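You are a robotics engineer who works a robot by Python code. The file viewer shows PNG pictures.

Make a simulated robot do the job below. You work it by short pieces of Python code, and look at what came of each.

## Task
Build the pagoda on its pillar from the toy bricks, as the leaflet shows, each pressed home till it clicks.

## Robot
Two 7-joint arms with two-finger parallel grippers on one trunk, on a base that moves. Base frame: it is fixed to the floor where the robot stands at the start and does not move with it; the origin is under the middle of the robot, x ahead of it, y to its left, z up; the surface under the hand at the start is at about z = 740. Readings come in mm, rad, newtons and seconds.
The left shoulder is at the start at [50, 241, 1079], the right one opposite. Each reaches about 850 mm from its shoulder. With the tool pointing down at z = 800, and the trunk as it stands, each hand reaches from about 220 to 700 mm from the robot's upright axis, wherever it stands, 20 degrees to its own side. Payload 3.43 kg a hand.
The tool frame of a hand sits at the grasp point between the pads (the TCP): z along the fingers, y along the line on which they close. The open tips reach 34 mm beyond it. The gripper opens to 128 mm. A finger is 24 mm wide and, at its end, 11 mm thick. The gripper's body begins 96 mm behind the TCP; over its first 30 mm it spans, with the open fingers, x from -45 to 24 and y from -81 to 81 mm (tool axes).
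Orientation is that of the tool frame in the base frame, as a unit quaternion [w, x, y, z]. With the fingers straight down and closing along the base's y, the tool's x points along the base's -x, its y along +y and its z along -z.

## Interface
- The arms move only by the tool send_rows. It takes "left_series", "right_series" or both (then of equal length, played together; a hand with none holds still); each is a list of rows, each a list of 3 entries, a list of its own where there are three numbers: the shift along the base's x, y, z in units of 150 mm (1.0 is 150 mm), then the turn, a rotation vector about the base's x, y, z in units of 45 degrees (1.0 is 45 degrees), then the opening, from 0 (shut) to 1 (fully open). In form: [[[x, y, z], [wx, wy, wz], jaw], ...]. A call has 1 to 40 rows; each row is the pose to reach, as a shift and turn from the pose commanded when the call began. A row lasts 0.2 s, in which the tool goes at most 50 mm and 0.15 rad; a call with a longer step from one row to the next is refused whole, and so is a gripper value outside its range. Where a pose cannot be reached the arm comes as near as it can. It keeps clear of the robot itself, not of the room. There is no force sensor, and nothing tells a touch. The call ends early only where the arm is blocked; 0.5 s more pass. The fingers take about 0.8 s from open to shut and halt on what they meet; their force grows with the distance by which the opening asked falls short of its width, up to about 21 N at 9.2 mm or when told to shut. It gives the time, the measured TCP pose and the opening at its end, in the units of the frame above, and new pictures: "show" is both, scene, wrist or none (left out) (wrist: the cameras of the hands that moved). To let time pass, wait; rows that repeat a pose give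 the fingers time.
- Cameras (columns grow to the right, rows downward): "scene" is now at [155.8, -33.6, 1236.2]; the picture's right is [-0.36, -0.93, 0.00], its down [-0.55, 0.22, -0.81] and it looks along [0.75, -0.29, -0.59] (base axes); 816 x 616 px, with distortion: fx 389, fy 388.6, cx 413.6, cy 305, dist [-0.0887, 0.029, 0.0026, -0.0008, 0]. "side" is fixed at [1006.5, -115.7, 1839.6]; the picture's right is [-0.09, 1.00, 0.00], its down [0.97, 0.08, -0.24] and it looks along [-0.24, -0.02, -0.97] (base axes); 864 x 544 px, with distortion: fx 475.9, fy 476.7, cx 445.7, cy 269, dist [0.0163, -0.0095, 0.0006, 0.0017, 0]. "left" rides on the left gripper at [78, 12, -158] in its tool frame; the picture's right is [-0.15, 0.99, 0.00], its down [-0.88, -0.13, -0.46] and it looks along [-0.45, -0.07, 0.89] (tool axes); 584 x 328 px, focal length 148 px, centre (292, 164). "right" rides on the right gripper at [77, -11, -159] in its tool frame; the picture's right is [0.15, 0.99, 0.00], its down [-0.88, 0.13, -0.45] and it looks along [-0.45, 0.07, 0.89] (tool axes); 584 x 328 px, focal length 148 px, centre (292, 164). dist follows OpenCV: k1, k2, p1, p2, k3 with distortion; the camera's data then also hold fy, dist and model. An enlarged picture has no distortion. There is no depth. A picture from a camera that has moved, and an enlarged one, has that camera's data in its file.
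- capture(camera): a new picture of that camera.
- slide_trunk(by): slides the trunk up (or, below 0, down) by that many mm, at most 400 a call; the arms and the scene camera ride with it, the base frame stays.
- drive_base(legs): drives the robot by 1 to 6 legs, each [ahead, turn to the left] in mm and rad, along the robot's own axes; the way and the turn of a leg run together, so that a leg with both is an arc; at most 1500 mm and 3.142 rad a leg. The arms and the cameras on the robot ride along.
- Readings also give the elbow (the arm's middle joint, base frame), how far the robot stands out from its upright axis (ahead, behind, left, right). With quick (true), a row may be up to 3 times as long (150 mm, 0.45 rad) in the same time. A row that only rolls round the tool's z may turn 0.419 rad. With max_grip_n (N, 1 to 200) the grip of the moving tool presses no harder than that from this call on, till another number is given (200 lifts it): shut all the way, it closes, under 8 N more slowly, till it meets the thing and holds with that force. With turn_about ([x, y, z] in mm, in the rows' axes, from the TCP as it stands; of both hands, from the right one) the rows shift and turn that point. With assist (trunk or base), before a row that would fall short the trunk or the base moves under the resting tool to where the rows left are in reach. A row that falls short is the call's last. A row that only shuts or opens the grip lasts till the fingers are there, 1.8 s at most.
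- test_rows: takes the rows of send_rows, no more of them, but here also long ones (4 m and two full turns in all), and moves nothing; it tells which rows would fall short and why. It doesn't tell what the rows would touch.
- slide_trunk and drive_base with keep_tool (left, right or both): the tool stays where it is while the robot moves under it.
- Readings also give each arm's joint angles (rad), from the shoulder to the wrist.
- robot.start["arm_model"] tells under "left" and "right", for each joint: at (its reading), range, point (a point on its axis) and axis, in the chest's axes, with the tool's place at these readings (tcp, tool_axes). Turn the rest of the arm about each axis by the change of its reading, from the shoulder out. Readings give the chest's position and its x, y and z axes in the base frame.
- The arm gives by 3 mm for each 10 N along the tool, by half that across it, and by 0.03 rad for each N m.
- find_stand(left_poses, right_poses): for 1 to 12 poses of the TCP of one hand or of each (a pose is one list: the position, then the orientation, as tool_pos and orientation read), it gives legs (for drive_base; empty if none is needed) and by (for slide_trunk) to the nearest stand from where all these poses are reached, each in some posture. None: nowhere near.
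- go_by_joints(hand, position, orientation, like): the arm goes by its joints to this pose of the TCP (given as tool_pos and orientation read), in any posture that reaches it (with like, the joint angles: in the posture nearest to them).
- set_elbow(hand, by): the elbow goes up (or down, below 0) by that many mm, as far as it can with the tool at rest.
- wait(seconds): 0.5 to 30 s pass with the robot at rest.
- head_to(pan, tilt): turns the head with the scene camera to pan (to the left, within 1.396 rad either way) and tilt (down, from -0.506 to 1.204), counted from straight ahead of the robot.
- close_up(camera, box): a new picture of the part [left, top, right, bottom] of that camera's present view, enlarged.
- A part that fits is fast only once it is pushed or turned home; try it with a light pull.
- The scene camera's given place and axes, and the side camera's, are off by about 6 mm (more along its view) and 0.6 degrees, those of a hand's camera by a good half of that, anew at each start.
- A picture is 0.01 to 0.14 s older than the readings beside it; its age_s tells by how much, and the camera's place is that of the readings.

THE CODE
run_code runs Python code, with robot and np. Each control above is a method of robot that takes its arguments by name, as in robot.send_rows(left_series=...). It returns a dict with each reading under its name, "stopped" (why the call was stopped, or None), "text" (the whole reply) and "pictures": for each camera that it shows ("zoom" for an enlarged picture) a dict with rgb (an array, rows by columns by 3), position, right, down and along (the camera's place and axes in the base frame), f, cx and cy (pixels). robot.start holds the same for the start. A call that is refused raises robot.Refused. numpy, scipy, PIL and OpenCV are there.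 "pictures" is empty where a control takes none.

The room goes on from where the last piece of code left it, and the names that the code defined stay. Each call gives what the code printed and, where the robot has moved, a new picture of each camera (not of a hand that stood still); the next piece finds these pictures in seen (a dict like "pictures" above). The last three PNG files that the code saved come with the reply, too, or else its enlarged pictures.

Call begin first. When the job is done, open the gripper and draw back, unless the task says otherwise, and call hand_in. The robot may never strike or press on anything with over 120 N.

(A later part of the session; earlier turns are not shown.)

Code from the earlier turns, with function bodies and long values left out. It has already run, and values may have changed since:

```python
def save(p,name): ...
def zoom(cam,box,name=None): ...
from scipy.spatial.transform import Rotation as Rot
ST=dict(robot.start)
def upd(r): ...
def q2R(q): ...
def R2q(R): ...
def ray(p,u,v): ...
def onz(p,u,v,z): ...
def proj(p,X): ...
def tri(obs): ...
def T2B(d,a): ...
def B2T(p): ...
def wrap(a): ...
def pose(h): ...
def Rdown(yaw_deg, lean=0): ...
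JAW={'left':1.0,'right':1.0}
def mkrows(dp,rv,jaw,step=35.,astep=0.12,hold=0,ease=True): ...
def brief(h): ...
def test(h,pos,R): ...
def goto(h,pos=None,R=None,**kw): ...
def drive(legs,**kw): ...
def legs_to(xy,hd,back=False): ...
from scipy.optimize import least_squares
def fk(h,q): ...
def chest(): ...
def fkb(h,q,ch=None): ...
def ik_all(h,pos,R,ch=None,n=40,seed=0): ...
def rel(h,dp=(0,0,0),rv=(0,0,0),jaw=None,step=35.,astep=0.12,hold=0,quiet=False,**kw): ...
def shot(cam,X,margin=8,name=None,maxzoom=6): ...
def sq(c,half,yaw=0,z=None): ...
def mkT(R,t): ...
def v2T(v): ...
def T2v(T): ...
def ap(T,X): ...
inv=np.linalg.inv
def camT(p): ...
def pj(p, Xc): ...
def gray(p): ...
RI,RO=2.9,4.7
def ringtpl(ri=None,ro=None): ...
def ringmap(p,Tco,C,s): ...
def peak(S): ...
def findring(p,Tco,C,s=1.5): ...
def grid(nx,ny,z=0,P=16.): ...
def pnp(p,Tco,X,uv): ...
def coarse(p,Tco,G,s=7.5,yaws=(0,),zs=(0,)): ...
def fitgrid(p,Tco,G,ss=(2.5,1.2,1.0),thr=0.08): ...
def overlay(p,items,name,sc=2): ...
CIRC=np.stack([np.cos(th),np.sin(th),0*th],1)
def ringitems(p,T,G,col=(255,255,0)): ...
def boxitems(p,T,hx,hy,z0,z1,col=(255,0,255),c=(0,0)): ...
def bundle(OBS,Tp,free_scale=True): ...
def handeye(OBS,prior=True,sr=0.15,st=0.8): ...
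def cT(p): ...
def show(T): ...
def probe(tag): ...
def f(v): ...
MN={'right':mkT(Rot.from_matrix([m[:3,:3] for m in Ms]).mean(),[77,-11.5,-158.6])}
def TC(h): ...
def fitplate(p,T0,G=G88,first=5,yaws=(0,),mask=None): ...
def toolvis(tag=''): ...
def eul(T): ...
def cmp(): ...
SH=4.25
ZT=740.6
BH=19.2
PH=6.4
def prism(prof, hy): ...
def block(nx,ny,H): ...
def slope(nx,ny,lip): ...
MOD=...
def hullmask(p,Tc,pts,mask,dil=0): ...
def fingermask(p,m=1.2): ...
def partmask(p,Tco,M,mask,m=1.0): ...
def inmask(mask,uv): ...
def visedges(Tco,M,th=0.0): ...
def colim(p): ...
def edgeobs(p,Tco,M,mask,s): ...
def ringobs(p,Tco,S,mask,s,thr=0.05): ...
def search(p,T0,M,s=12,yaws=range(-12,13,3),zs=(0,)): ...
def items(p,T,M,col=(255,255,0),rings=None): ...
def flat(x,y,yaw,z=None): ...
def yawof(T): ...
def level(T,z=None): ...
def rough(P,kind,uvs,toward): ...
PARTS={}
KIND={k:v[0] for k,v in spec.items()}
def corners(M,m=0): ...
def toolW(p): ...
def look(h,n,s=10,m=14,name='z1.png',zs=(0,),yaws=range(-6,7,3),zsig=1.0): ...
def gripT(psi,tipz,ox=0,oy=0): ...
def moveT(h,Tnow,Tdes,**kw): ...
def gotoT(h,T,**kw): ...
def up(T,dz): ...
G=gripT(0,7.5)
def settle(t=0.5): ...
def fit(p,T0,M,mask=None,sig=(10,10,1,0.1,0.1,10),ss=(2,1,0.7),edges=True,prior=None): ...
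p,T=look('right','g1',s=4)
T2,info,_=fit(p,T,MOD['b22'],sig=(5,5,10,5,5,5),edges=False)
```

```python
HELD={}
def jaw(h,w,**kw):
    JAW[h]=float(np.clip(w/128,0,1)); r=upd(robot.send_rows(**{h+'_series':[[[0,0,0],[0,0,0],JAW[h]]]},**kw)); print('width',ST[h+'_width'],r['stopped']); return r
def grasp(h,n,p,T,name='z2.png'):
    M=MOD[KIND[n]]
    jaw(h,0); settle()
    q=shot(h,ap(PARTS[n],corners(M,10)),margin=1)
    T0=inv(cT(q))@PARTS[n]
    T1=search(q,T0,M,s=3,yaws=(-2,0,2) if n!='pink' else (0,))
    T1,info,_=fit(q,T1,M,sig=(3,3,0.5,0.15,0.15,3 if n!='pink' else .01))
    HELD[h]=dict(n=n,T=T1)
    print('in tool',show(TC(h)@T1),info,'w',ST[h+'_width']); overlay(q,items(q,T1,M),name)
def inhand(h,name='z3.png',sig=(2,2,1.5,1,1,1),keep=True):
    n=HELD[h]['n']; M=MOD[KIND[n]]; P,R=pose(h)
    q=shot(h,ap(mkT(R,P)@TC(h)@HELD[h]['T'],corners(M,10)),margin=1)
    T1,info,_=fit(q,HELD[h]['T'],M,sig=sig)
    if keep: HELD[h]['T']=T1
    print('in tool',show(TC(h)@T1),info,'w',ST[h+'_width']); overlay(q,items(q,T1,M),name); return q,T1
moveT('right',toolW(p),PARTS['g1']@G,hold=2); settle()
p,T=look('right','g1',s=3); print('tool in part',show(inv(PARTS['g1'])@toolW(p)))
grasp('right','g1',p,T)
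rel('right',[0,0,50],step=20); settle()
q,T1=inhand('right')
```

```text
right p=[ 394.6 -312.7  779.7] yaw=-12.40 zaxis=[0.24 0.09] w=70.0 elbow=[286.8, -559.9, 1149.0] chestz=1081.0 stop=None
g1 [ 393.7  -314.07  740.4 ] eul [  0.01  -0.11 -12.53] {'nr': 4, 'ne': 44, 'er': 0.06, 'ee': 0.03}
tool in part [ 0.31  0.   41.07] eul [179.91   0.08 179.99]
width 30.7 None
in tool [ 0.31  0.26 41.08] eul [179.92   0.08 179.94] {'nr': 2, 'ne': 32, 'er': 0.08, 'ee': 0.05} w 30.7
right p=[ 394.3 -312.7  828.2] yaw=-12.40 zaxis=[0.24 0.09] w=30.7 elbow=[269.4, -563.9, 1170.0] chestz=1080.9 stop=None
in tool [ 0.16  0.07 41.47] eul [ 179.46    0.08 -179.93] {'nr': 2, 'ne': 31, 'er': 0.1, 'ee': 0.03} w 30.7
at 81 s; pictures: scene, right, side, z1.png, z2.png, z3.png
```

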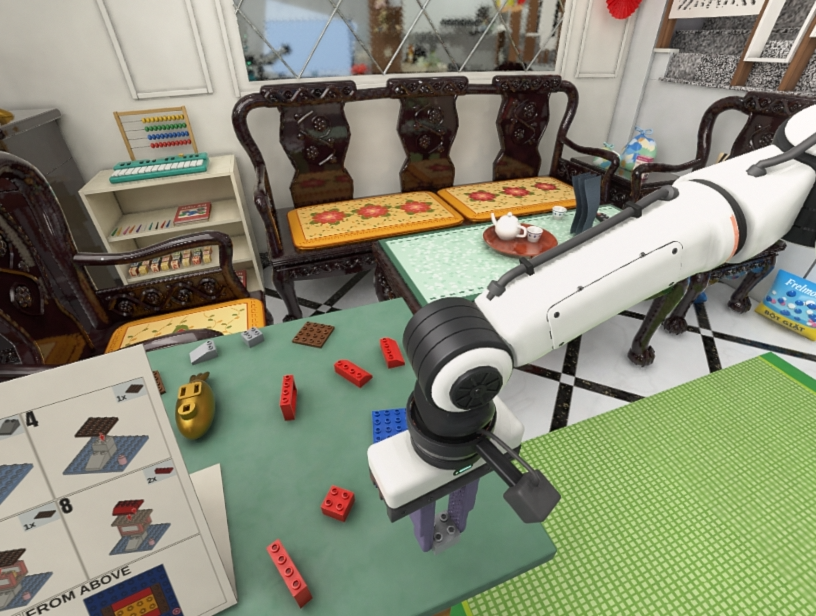

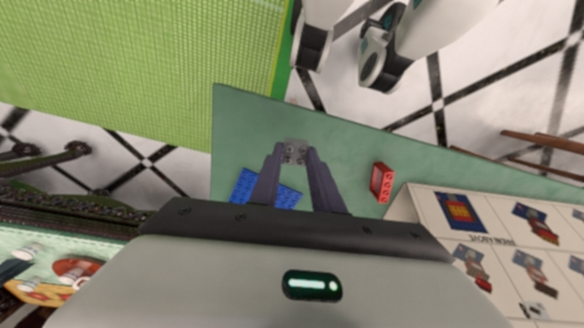

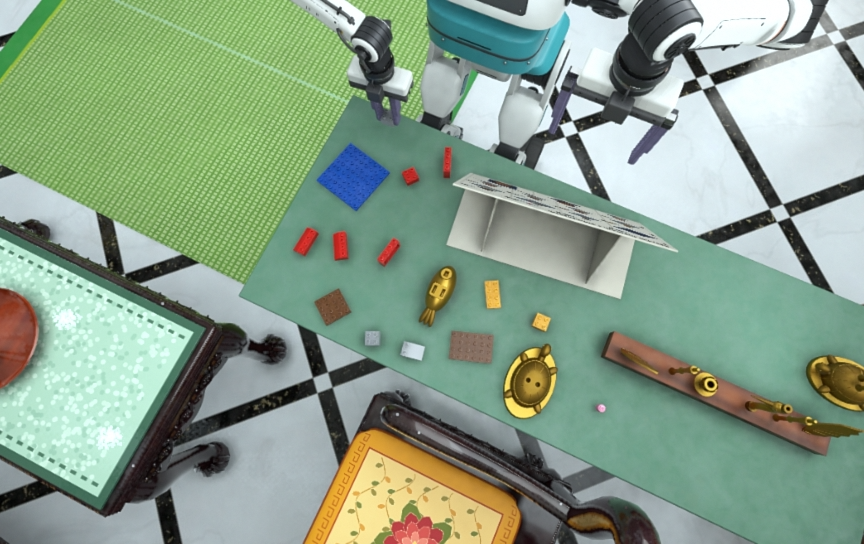

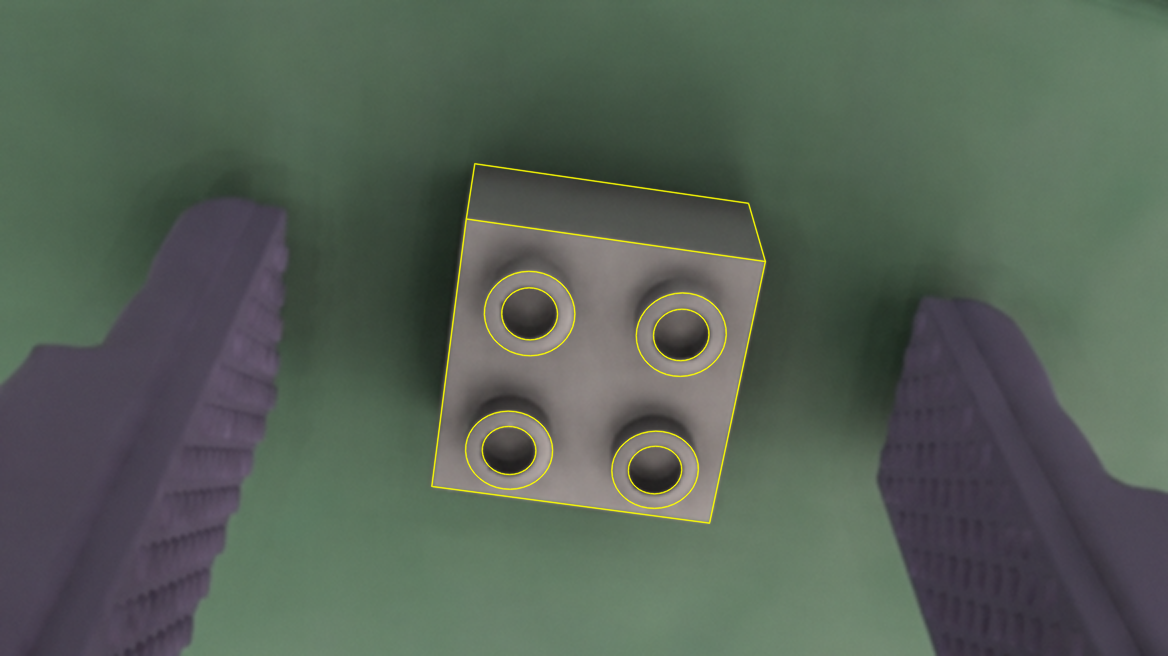

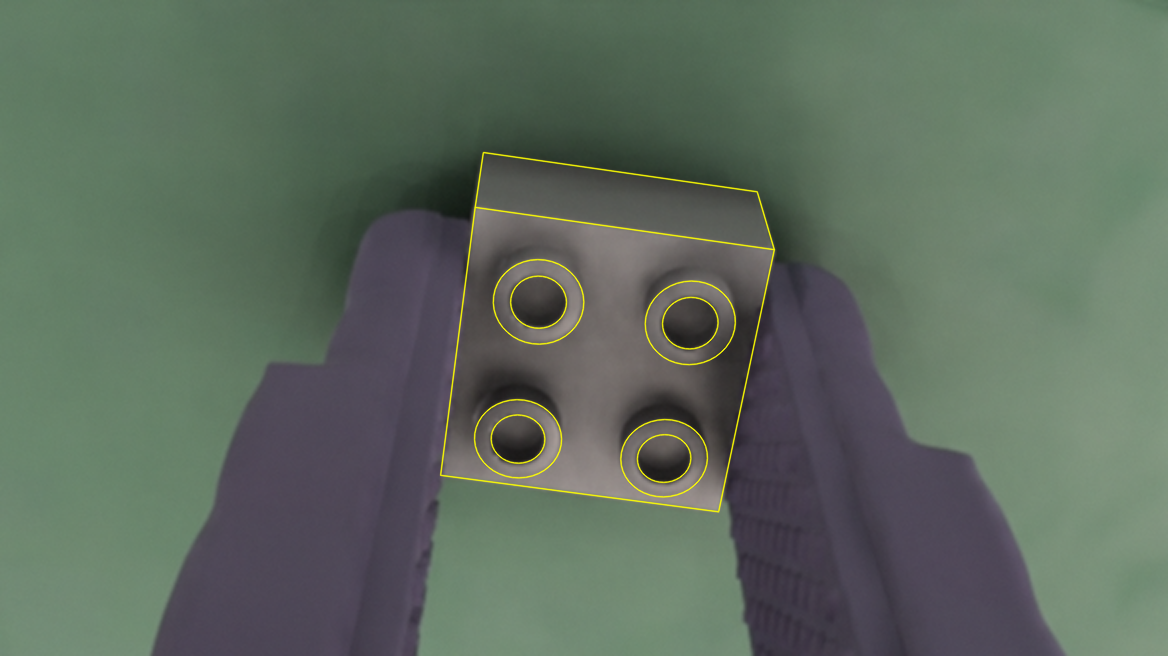

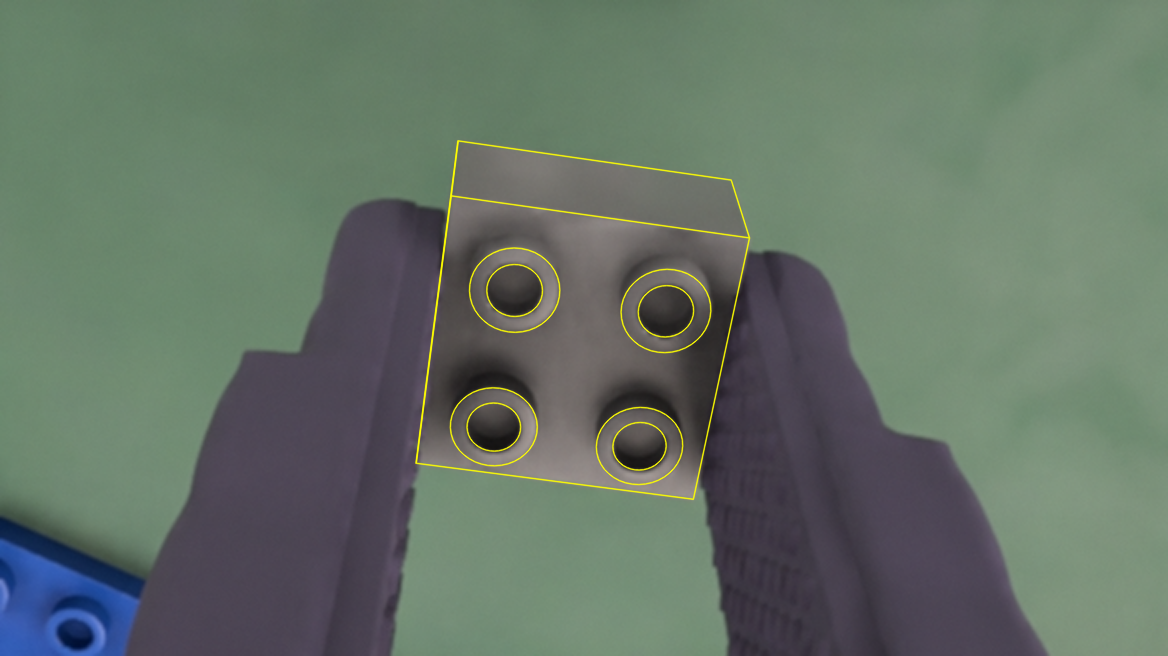

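```python
def fingermask(p,m=1.2,mi=-0.2):
    mask=np.zeros(p['rgb'].shape[:2],np.uint8)
    if p.get('cam') not in MN: return mask
    T=inv(TC(p['cam'])); w=p['width']/2
    for sg in(-1,1):
        hullmask(p,T,[[x,sg*y,z] for x in(-12-m,12+m) for y in(w-mi,w+11+m) for z in(34+m,-70)],mask)
        hullmask(p,T,[[x,sg*y,z] for x in(-12-m,12+m) for y in(w-mi,w+18+m) for z in(-5,-70)],mask)
    hullmask(p,T,[[x,y,z] for x in(-45,26) for y in(-85,85) for z in(-94,-110)],mask)
    return mask
z1=PH; z2=z1+BH; z3=z2+BH; z4=z3+PH; z5=z4+2*BH; z6=z5+PH; z7=z6+BH
TGT=dict(g1=flat(0,0,0,z1),g2=flat(0,0,0,z2),gs=flat(-40,0,0,z1),pink=flat(-40,-56,0,z1),br44=flat(0,0,0,z3),y22=flat(0,0,0,z4),
  win1=flat(24,0,0,z4),win2=flat(-24,0,0,z4),br46=flat(0,0,0,z5),sl1=flat(16,0,180,z6),sl2=flat(-16,0,0,z6),y24=flat(0,0,0,z7))
BUILT=[]
def fitbase(p,mask,s=4):
    T0=inv(cT(p))@level(PARTS['base'],ZT); M=MOD['base']
    def msk(T):
        m=mask.copy()
        for b in BUILT: partmask(p,T@TGT[b],MOD[KIND[b]],m)
        return m
    m=msk(T0)
    S=np.array([C for C in M['S'] if not inmask(m,pj(p,ap(T0,C+CIRC[::4]*RO))).any()])
    T=coarse(p,T0,S[::max(1,len(S)//14)],s=s,yaws=(0,)) if s else T0
    T,info,_=fit(p,T,M,mask=msk(T),sig=(5,5,2,0.06,0.06,3),ss=(1.8,0.8))
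    return T,info,_[0]
def meas(h,name='z1.png',s=4,sig=(1.5,1.5,1.0,0.4,0.4,1),tag='',keep=False):
    n=HELD[h]['n']; M=MOD[KIND[n]]; P,R=pose(h)
    pts=np.vstack([ap(mkT(R,P)@TC(h)@HELD[h]['T'],corners(M,2)),ap(PARTS['base'],corners(MOD['base'],0)*[1,1,1])])
    p=shot(h,pts,margin=1)
    fm=fingermask(p)
    Tb,ib,_=fit(p,HELD[h]['T'],M,mask=fm,sig=sig,ss=(1.6,0.8))
    if keep: HELD[h]['T']=Tb
    Tp_,ip,RX=fitbase(p,partmask(p,Tb,M,fingermask(p,mi=1.2)),s)
    PARTS['base']=cT(p)@Tp_
    E=inv(TGT[n])@inv(Tp_)@Tb
    print(tag,'ERR',E[:3,3],'deg',eul(E),'| slip',(TC(h)@Tb)[:3,3]-(TC(h)@HELD[h]['T'])[:3,3],'| base',PARTS['base'][:3,3],round(yawof(PARTS['base']),2),'tcpz',p['tcp'][0][2],'w',p['width'],ib,ip)
    if name: overlay(p,items(p,Tb,M)+items(p,Tp_,MOD['base'],(0,255,255),rings=RX),name)
    return dict(p=p,Tb=Tb,Tp=Tp_,E=E,n=n,h=h)
def correct(m,dz,rot=True,**kw):
    p=m['p']; h=m['h']; Wb=cT(p)@m['Tb']; Wt=up(cT(p)@m['Tp']@TGT[m['n']],dz)
    Tn=toolW(p)
    if not rot: Wt=mkT(Wb[:3,:3],Wt[:3,3])
    kw.setdefault('hold',2); kw.setdefault('quiet',True); kw.setdefault('step',15)
    r=moveT(h,Tn,Wt@inv(Wb)@Tn,**kw); settle(); return r
def over(h,dz,**kw):
    n=HELD[h]['n']; Wt=up(level(PARTS['base'],ZT)@TGT[n],dz)
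    return gotoT(h,Wt@inv(TC(h)@HELD[h]['T']),**kw)
q,T1=inhand('right',sig=(1,1,0.5,0.2,0.2,0.5))
over('right',45); over('right',16,hold=2); settle()
m=meas('right')
correct(m,8); m=meas('right')
```

```text
in tool [ 0.19  0.07 41.36] eul [ 179.44    0.11 -179.97] {'nr': 3, 'ne': 31, 'er': 0.13, 'ee': 0.04} w 30.7
right p=[ 527.8 -392.3  834.9] yaw=-32.63 zaxis=[0.1  0.33] w=30.7 elbow=[290.2, -552.9, 1155.8] chestz=1078.8 stop=None
right p=[ 529.  -393.9  806.4] yaw=-32.63 zaxis=[0.1  0.33] w=30.7 elbow=[295.0, -555.1, 1142.8] chestz=1080.2 stop=None
 ERR [ 0.28 -1.26 19.37] deg [ 0.1  -0.18  0.05] | slip [ 0.6  -0.07 -1.19] | base [ 526.73 -391.02  740.99] -32.85 tcpz 806.4 w 30.7 {'nr': 3, 'ne': 32, 'er': 0.04, 'ee': 0.1} {'nr': 34, 'ne': 80, 'er': 0.06, 'ee': 0.09}
 ERR [-0.12 -0.26  8.21] deg [ 0.21 -0.48  0.21] | slip [ 0.63 -0.07 -1.34] | base [ 527.6  -391.18  741.09] -32.7 tcpz 794.0 w 30.7 {'nr': 2, 'ne': 30, 'er': 0.06, 'ee': 0.03} {'nr': 34, 'ne': 77, 'er': 0.04, 'ee': 0.08}
at 85 s; pictures: scene, right, side, z3.png, z1.png
```

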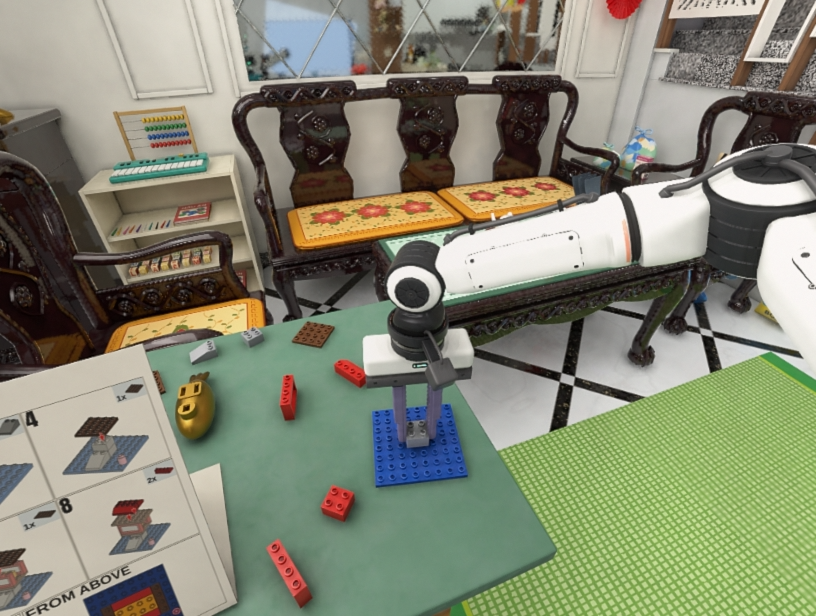

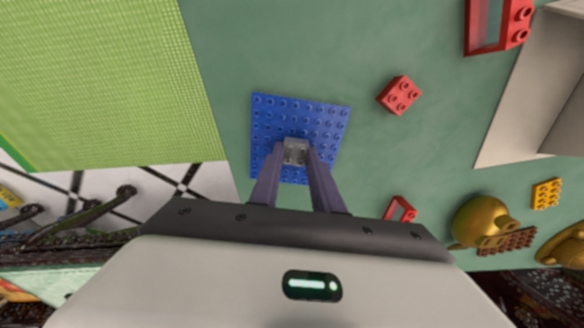

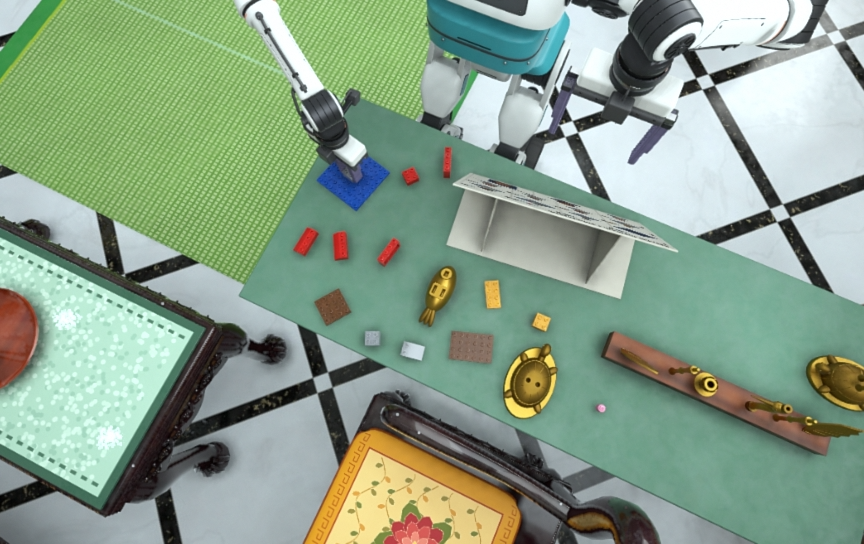

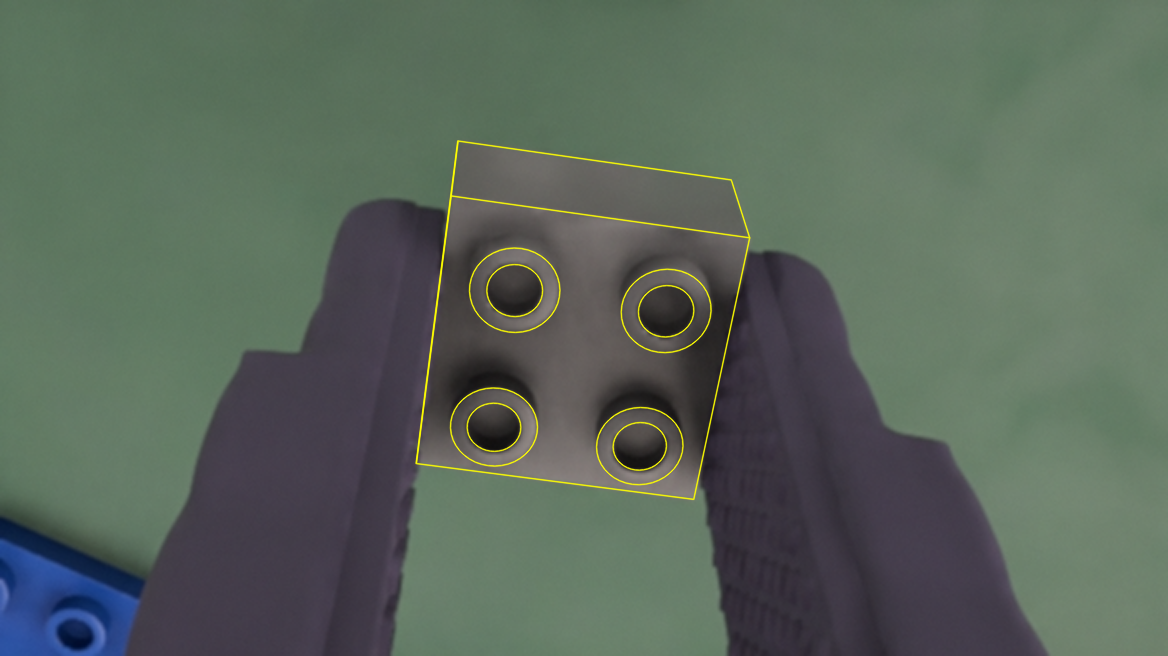

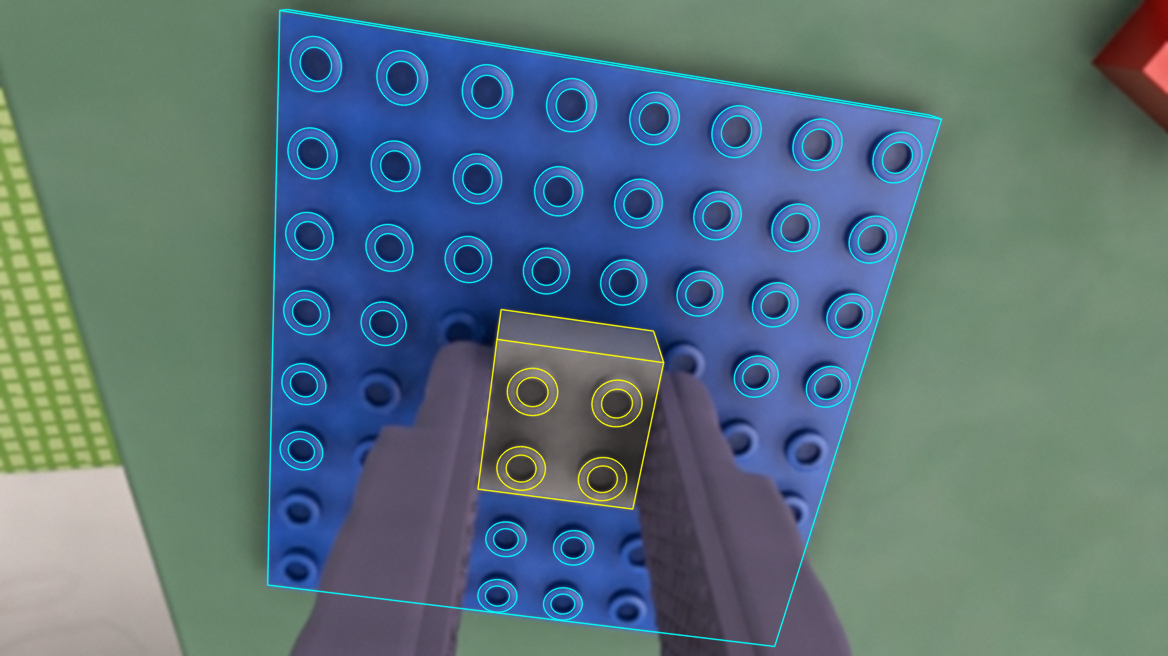

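```python
SG=(1,1,0.05,0.15,0.15,0.5)
m=meas('right',sig=SG,name=None)
correct(m,5.5); m=meas('right',sig=SG,name=None)
correct(m,3.5,rot=False); m=meas('right',sig=SG,name=None)
for i in range(3):
    rel('right',[0,0,-2],hold=2,quiet=True); settle(); m=meas('right',sig=SG,tag=f'cmd {1.5-2*i}')
h1=shot('scene',ap(PARTS['base'],corners(MOD['base'])),name='z2.png')
```

```text
ERR [ 0.3  -0.21  6.9 ] deg [ 0.08 -0.19 -0.  ] | slip [ 0.21 -0.02 -0.02] | base [ 527.61 -391.16  741.08] -32.71 tcpz 794.0 w 30.7 {'nr': 3, 'ne': 33, 'er': 0.11, 'ee': 0.16} {'nr': 34, 'ne': 78, 'er': 0.05, 'ee': 0.08}
 ERR [-0.83 -0.    4.88] deg [ 0.08  0.33 -0.03] | slip [ 0.22 -0.01 -0.02] | base [ 526.84 -392.08  741.26] -32.75 tcpz 793.2 w 30.7 {'nr': 3, 'ne': 31, 'er': 0.14, 'ee': 0.11} {'nr': 34, 'ne': 78, 'er': 0.06, 'ee': 0.08}
 ERR [ 0.4  -0.1   2.88] deg [ 0.07  0.35 -0.08] | slip [ 0.24 -0.01 -0.02] | base [ 526.08 -392.14  740.81] -32.71 tcpz 791.8 w 30.7 {'nr': 3, 'ne': 31, 'er': 0.09, 'ee': 0.15} {'nr': 34, 'ne': 79, 'er': 0.06, 'ee': 0.08}
cmd 1.5 ERR [ 0.39 -0.09  2.39] deg [ 0.07  0.35 -0.08] | slip [ 0.22 -0.01 -0.02] | base [ 525.79 -391.68  740.74] -32.63 tcpz 789.6 w 30.7 {'nr': 2, 'ne': 31, 'er': 0.07, 'ee': 0.07} {'nr': 34, 'ne': 78, 'er': 0.05, 'ee': 0.09}
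cmd -0.5 ERR [ 0.42 -0.07  2.12] deg [ 0.09  0.32 -0.11] | slip [ 0.2   0.01 -0.02] | base [ 527.22 -391.77  740.44] -32.68 tcpz 789.3 w 30.7 {'nr': 3, 'ne': 31, 'er': 0.08, 'ee': 0.12} {'nr': 34, 'ne': 76, 'er': 0.04, 'ee': 0.08}
cmd -2.5 ERR [ 0.42 -0.08  1.78] deg [ 0.07  0.29 -0.09] | slip [ 0.21 -0.05 -0.02] | base [ 527.19 -391.76  740.39] -32.68 tcpz 790.2 w 30.7 {'nr': 3, 'ne': 31, 'er': 0.07, 'ee': 0.07} {'nr': 35, 'ne': 78, 'er': 0.05, 'ee': 0.08}
at 92 s; pictures: scene, right, side, z1.png, z2.png
```

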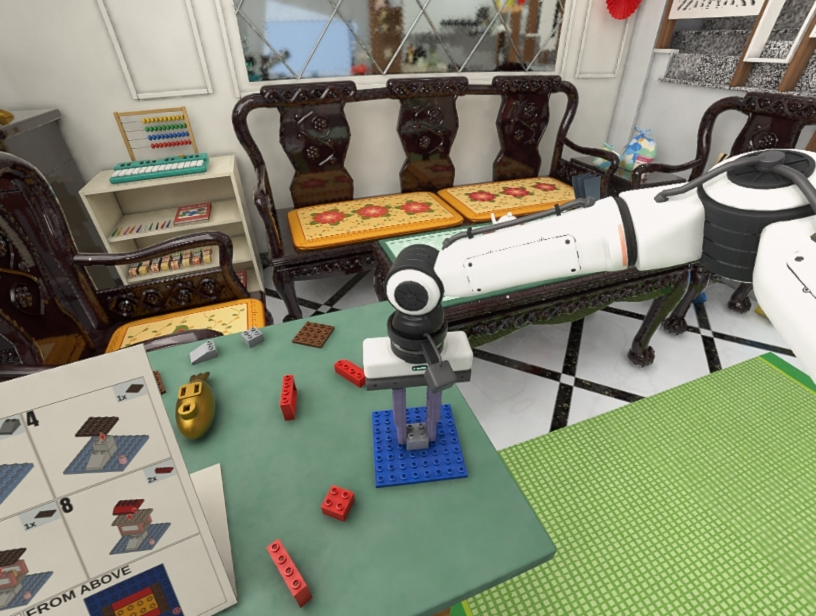

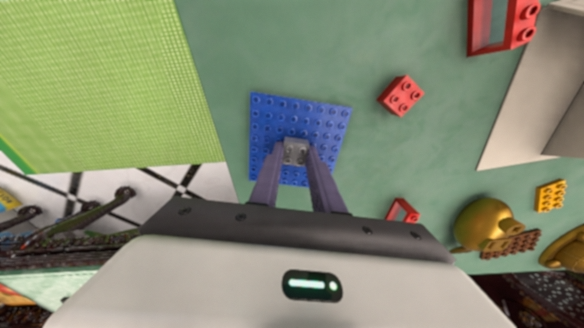

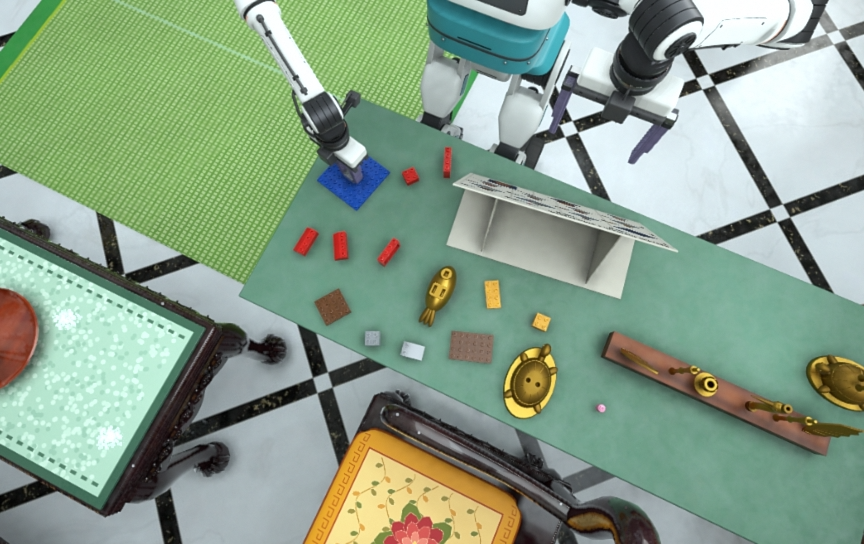

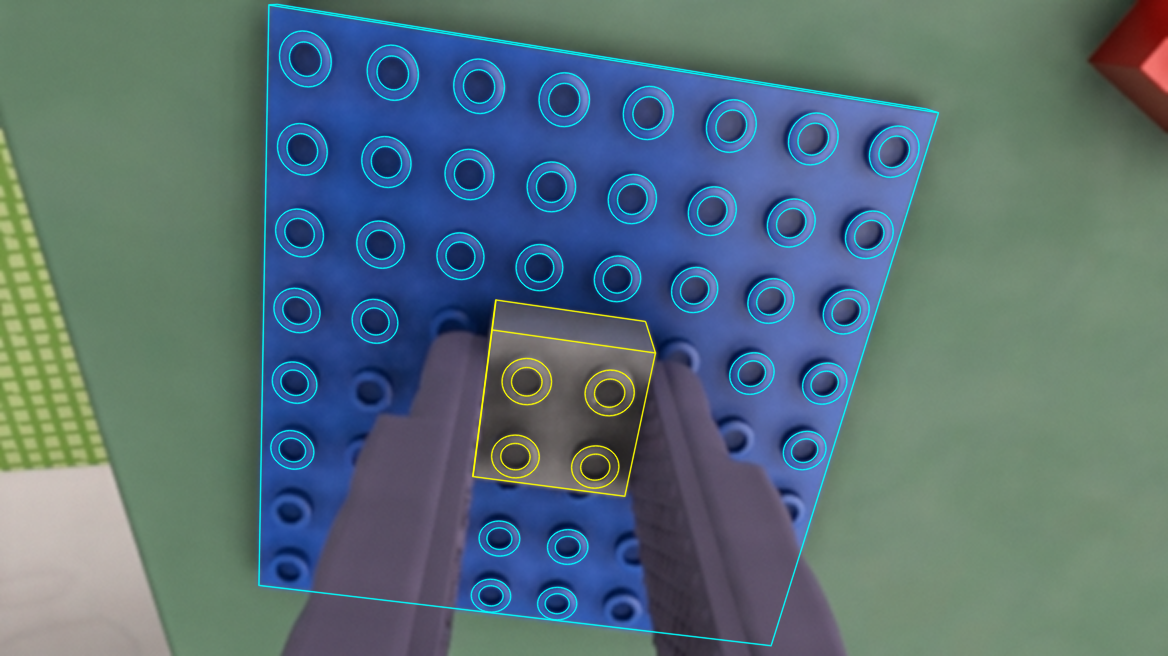

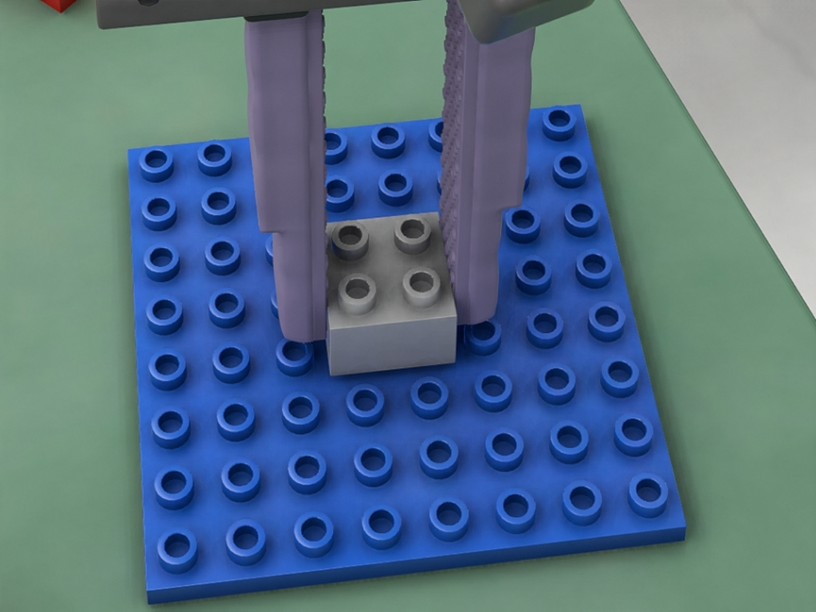

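```python
cmd=-2.5
for i in range(5):
    r=rel('right',[0,0,-2],hold=2,quiet=True); cmd-=2; settle(); m=meas('right',sig=SG,tag=f'cmd {cmd}')
    if r['stopped'] or m['E'][2,3]<0.3: break
h1=shot('scene',ap(PARTS['base'],corners(MOD['base'])),name='z2.png')
```

```text
cmd -4.5 ERR [ 0.46 -0.04 -0.77] deg [-0.02  0.3  -0.11] | slip [ 0.19 -0.03 -0.02] | base [ 525.65 -391.24  741.29] -32.7 tcpz 787.5 w 30.7 {'nr': 3, 'ne': 30, 'er': 0.08, 'ee': 0.13} {'nr': 34, 'ne': 77, 'er': 0.05, 'ee': 0.09}
at 93 s; pictures: scene, side, z1.png, z2.png
```

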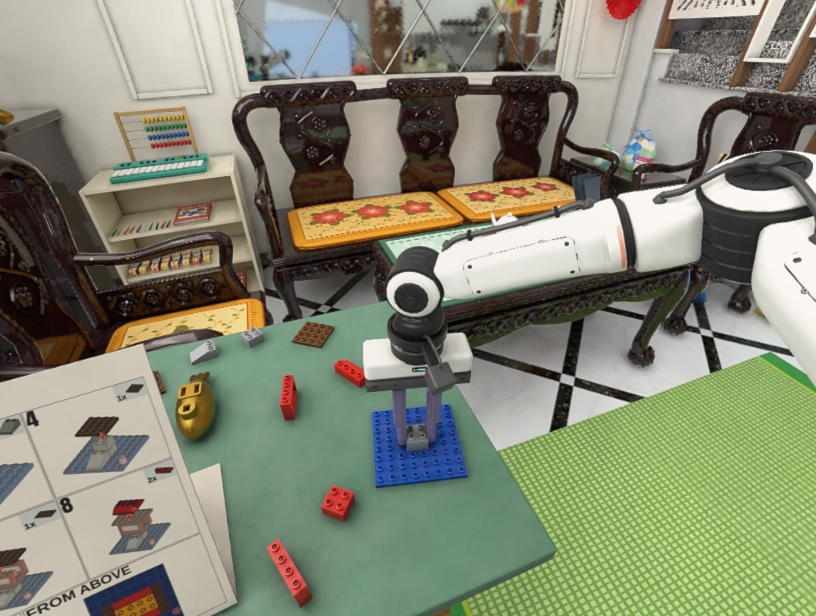

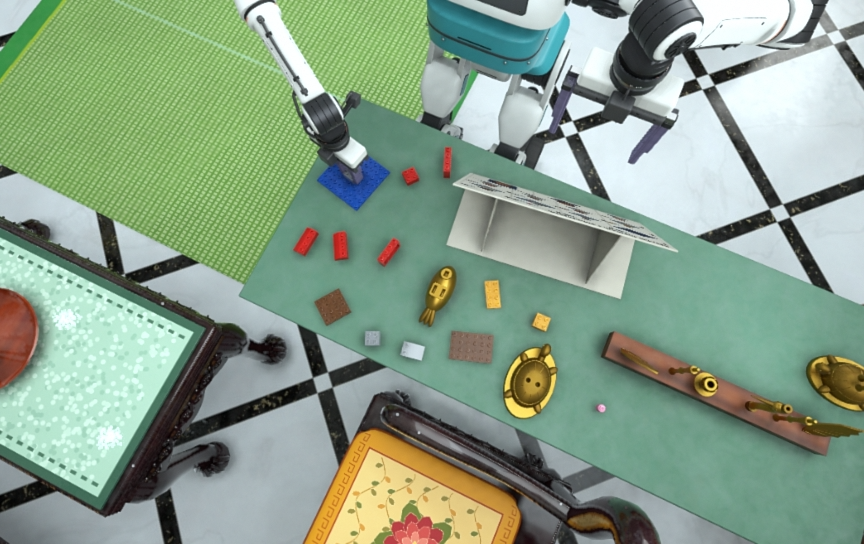

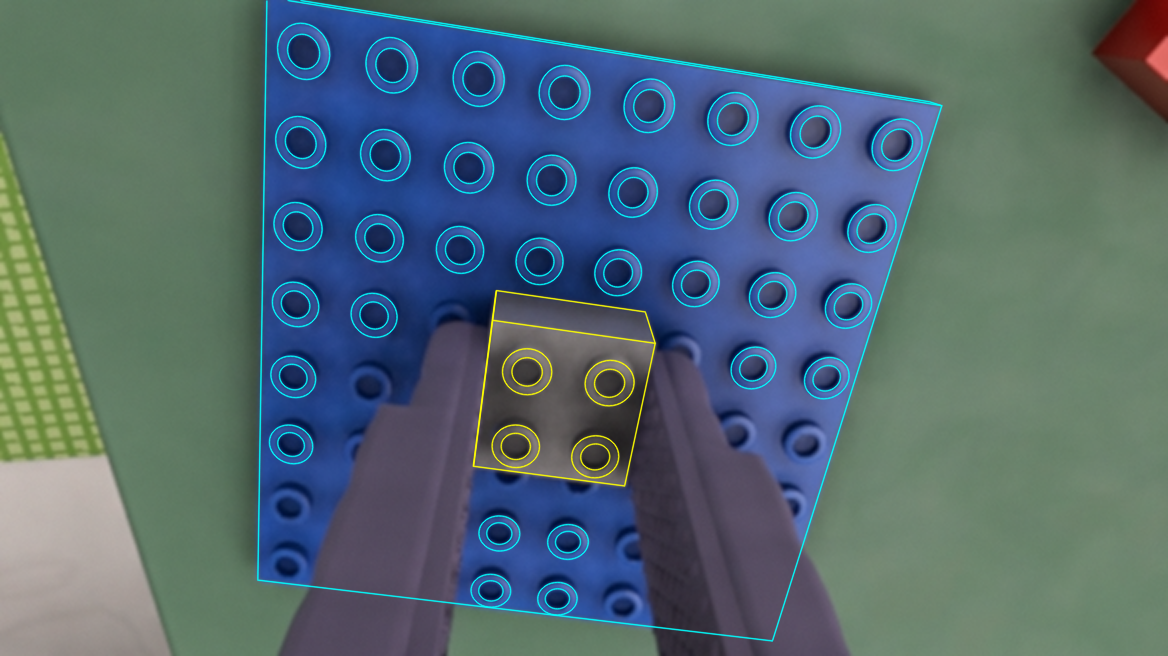

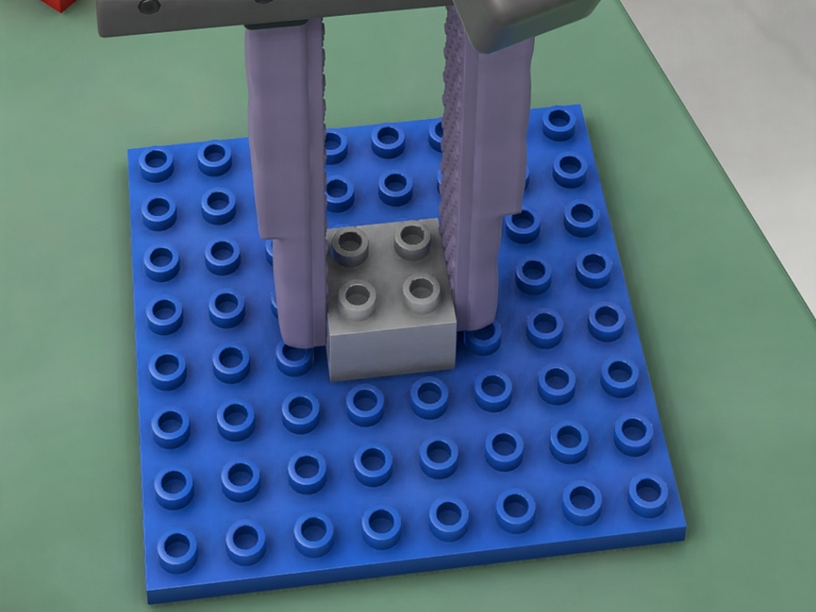

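```python
r=rel('right',[0,0,-3],hold=2,quiet=True); settle(); m=meas('right',sig=SG,tag='cmd -7.5',name=None)
r=rel('right',[0,0,6.7],hold=2,quiet=True); settle(); m=meas('right',sig=SG,tag='neutral',name=None)
r=rel('right',[0,0,3],hold=2,quiet=True); settle(); m=meas('right',sig=SG,tag='pull 3',name=None)
r=rel('right',[0,0,-3.5],hold=2,quiet=True); settle(); m=meas('right',sig=SG,tag='back',name=None)
jaw('right',48); rel('right',[0,0,45],step=20); jaw('right',100); settle()
BUILT.append('g1'); HELD.pop('right')
def verify(h,names,name='z1.png'):
    pts=np.vstack([ap(PARTS['base'],corners(MOD['base']))]+[ap(PARTS['base']@TGT[n],corners(MOD[KIND[n]])) for n in names])
    p=shot(h,pts,margin=1); fm=fingermask(p,mi=1.2)
    Tp_,ip,RX=fitbase(p,fm,4 if h!='scene' else 7)
    if h=='right': PARTS['base']=cT(p)@Tp_
    print('base',show(cT(p)@Tp_),ip); it=[]
    for n in names:
        M=MOD[KIND[n]]; m=fm.copy()
        for b in BUILT:
            if b!=n and TGT[b][2,3]>TGT[n][2,3]: partmask(p,Tp_@TGT[b],MOD[KIND[b]],m)
        T,info,_=fit(p,Tp_@TGT[n],M,mask=m,sig=(0.02,0.02,3,0.05,0.05,0.05),ss=(1.6,0.8))
        E=inv(Tp_@TGT[n])@T; print('  ',n,'height over seat',E[2,3].round(2),info); it+=items(p,Tp_@TGT[n],M,rings=[])
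    overlay(p,it,name); return p,Tp_
_=verify('right',['g1']); _=verify('scene',['g1'],'z2.png')
```

```text
cmd -7.5 ERR [ 0.44 -0.03 -0.84] deg [-0.21  0.04 -0.16] | slip [ 0.22 -0.04 -0.01] | base [ 526.85 -392.03  739.86] -32.69 tcpz 787.4 w 30.7 {'nr': 2, 'ne': 31, 'er': 0.1, 'ee': 0.09} {'nr': 35, 'ne': 77, 'er': 0.06, 'ee': 0.08}
neutral ERR [ 0.47 -0.03 -0.84] deg [-0.2   0.05 -0.19] | slip [ 0.17  0.01 -0.02] | base [ 528.22 -391.96  741.59] -32.69 tcpz 788.5 w 30.7 {'nr': 3, 'ne': 32, 'er': 0.08, 'ee': 0.11} {'nr': 35, 'ne': 79, 'er': 0.05, 'ee': 0.09}
pull 3 ERR [ 0.46 -0.08 -0.89] deg [-0.06  0.18 -0.07] | slip [ 0.18 -0.04 -0.02] | base [ 526.04 -391.71  743.  ] -32.62 tcpz 790.1 w 30.7 {'nr': 3, 'ne': 31, 'er': 0.09, 'ee': 0.1} {'nr': 35, 'ne': 78, 'er': 0.05, 'ee': 0.05}
back ERR [ 0.45 -0.05 -0.78] deg [ 0.03  0.14 -0.18] | slip [ 0.19 -0.01 -0.02] | base [ 525.76 -390.89  741.55] -32.59 tcpz 787.2 w 30.7 {'nr': 3, 'ne': 31, 'er': 0.08, 'ee': 0.12} {'nr': 35, 'ne': 76, 'er': 0.05, 'ee': 0.09}
width 47.7 None
right p=[ 528.7 -391.   832.9] yaw=-32.63 zaxis=[-0.09  0.5 ] w=47.7 elbow=[287.8, -557.0, 1155.3] chestz=1078.2 stop=None
width 99.7 None
base [ 527.67 -390.75  740.47] eul [ -0.09   0.03 -32.51] {'nr': 55, 'ne': 89, 'er': 0.04, 'ee': 0.1}
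   g1 height over seat 0.47 {'nr': 4, 'ne': 45, 'er': 0.2, 'ee': 0.03}
base [ 535.63 -395.1   729.11] eul [ -0.11   0.28 -33.08] {'nr': 46, 'ne': 67, 'er': 0.04, 'ee': 0.1}
   g1 height over seat 2.13 {'nr': 1, 'ne': 27, 'er': 1.04, 'ee': 0.19}
at 102 s; pictures: scene, right, side, z1.png, z2.png
```

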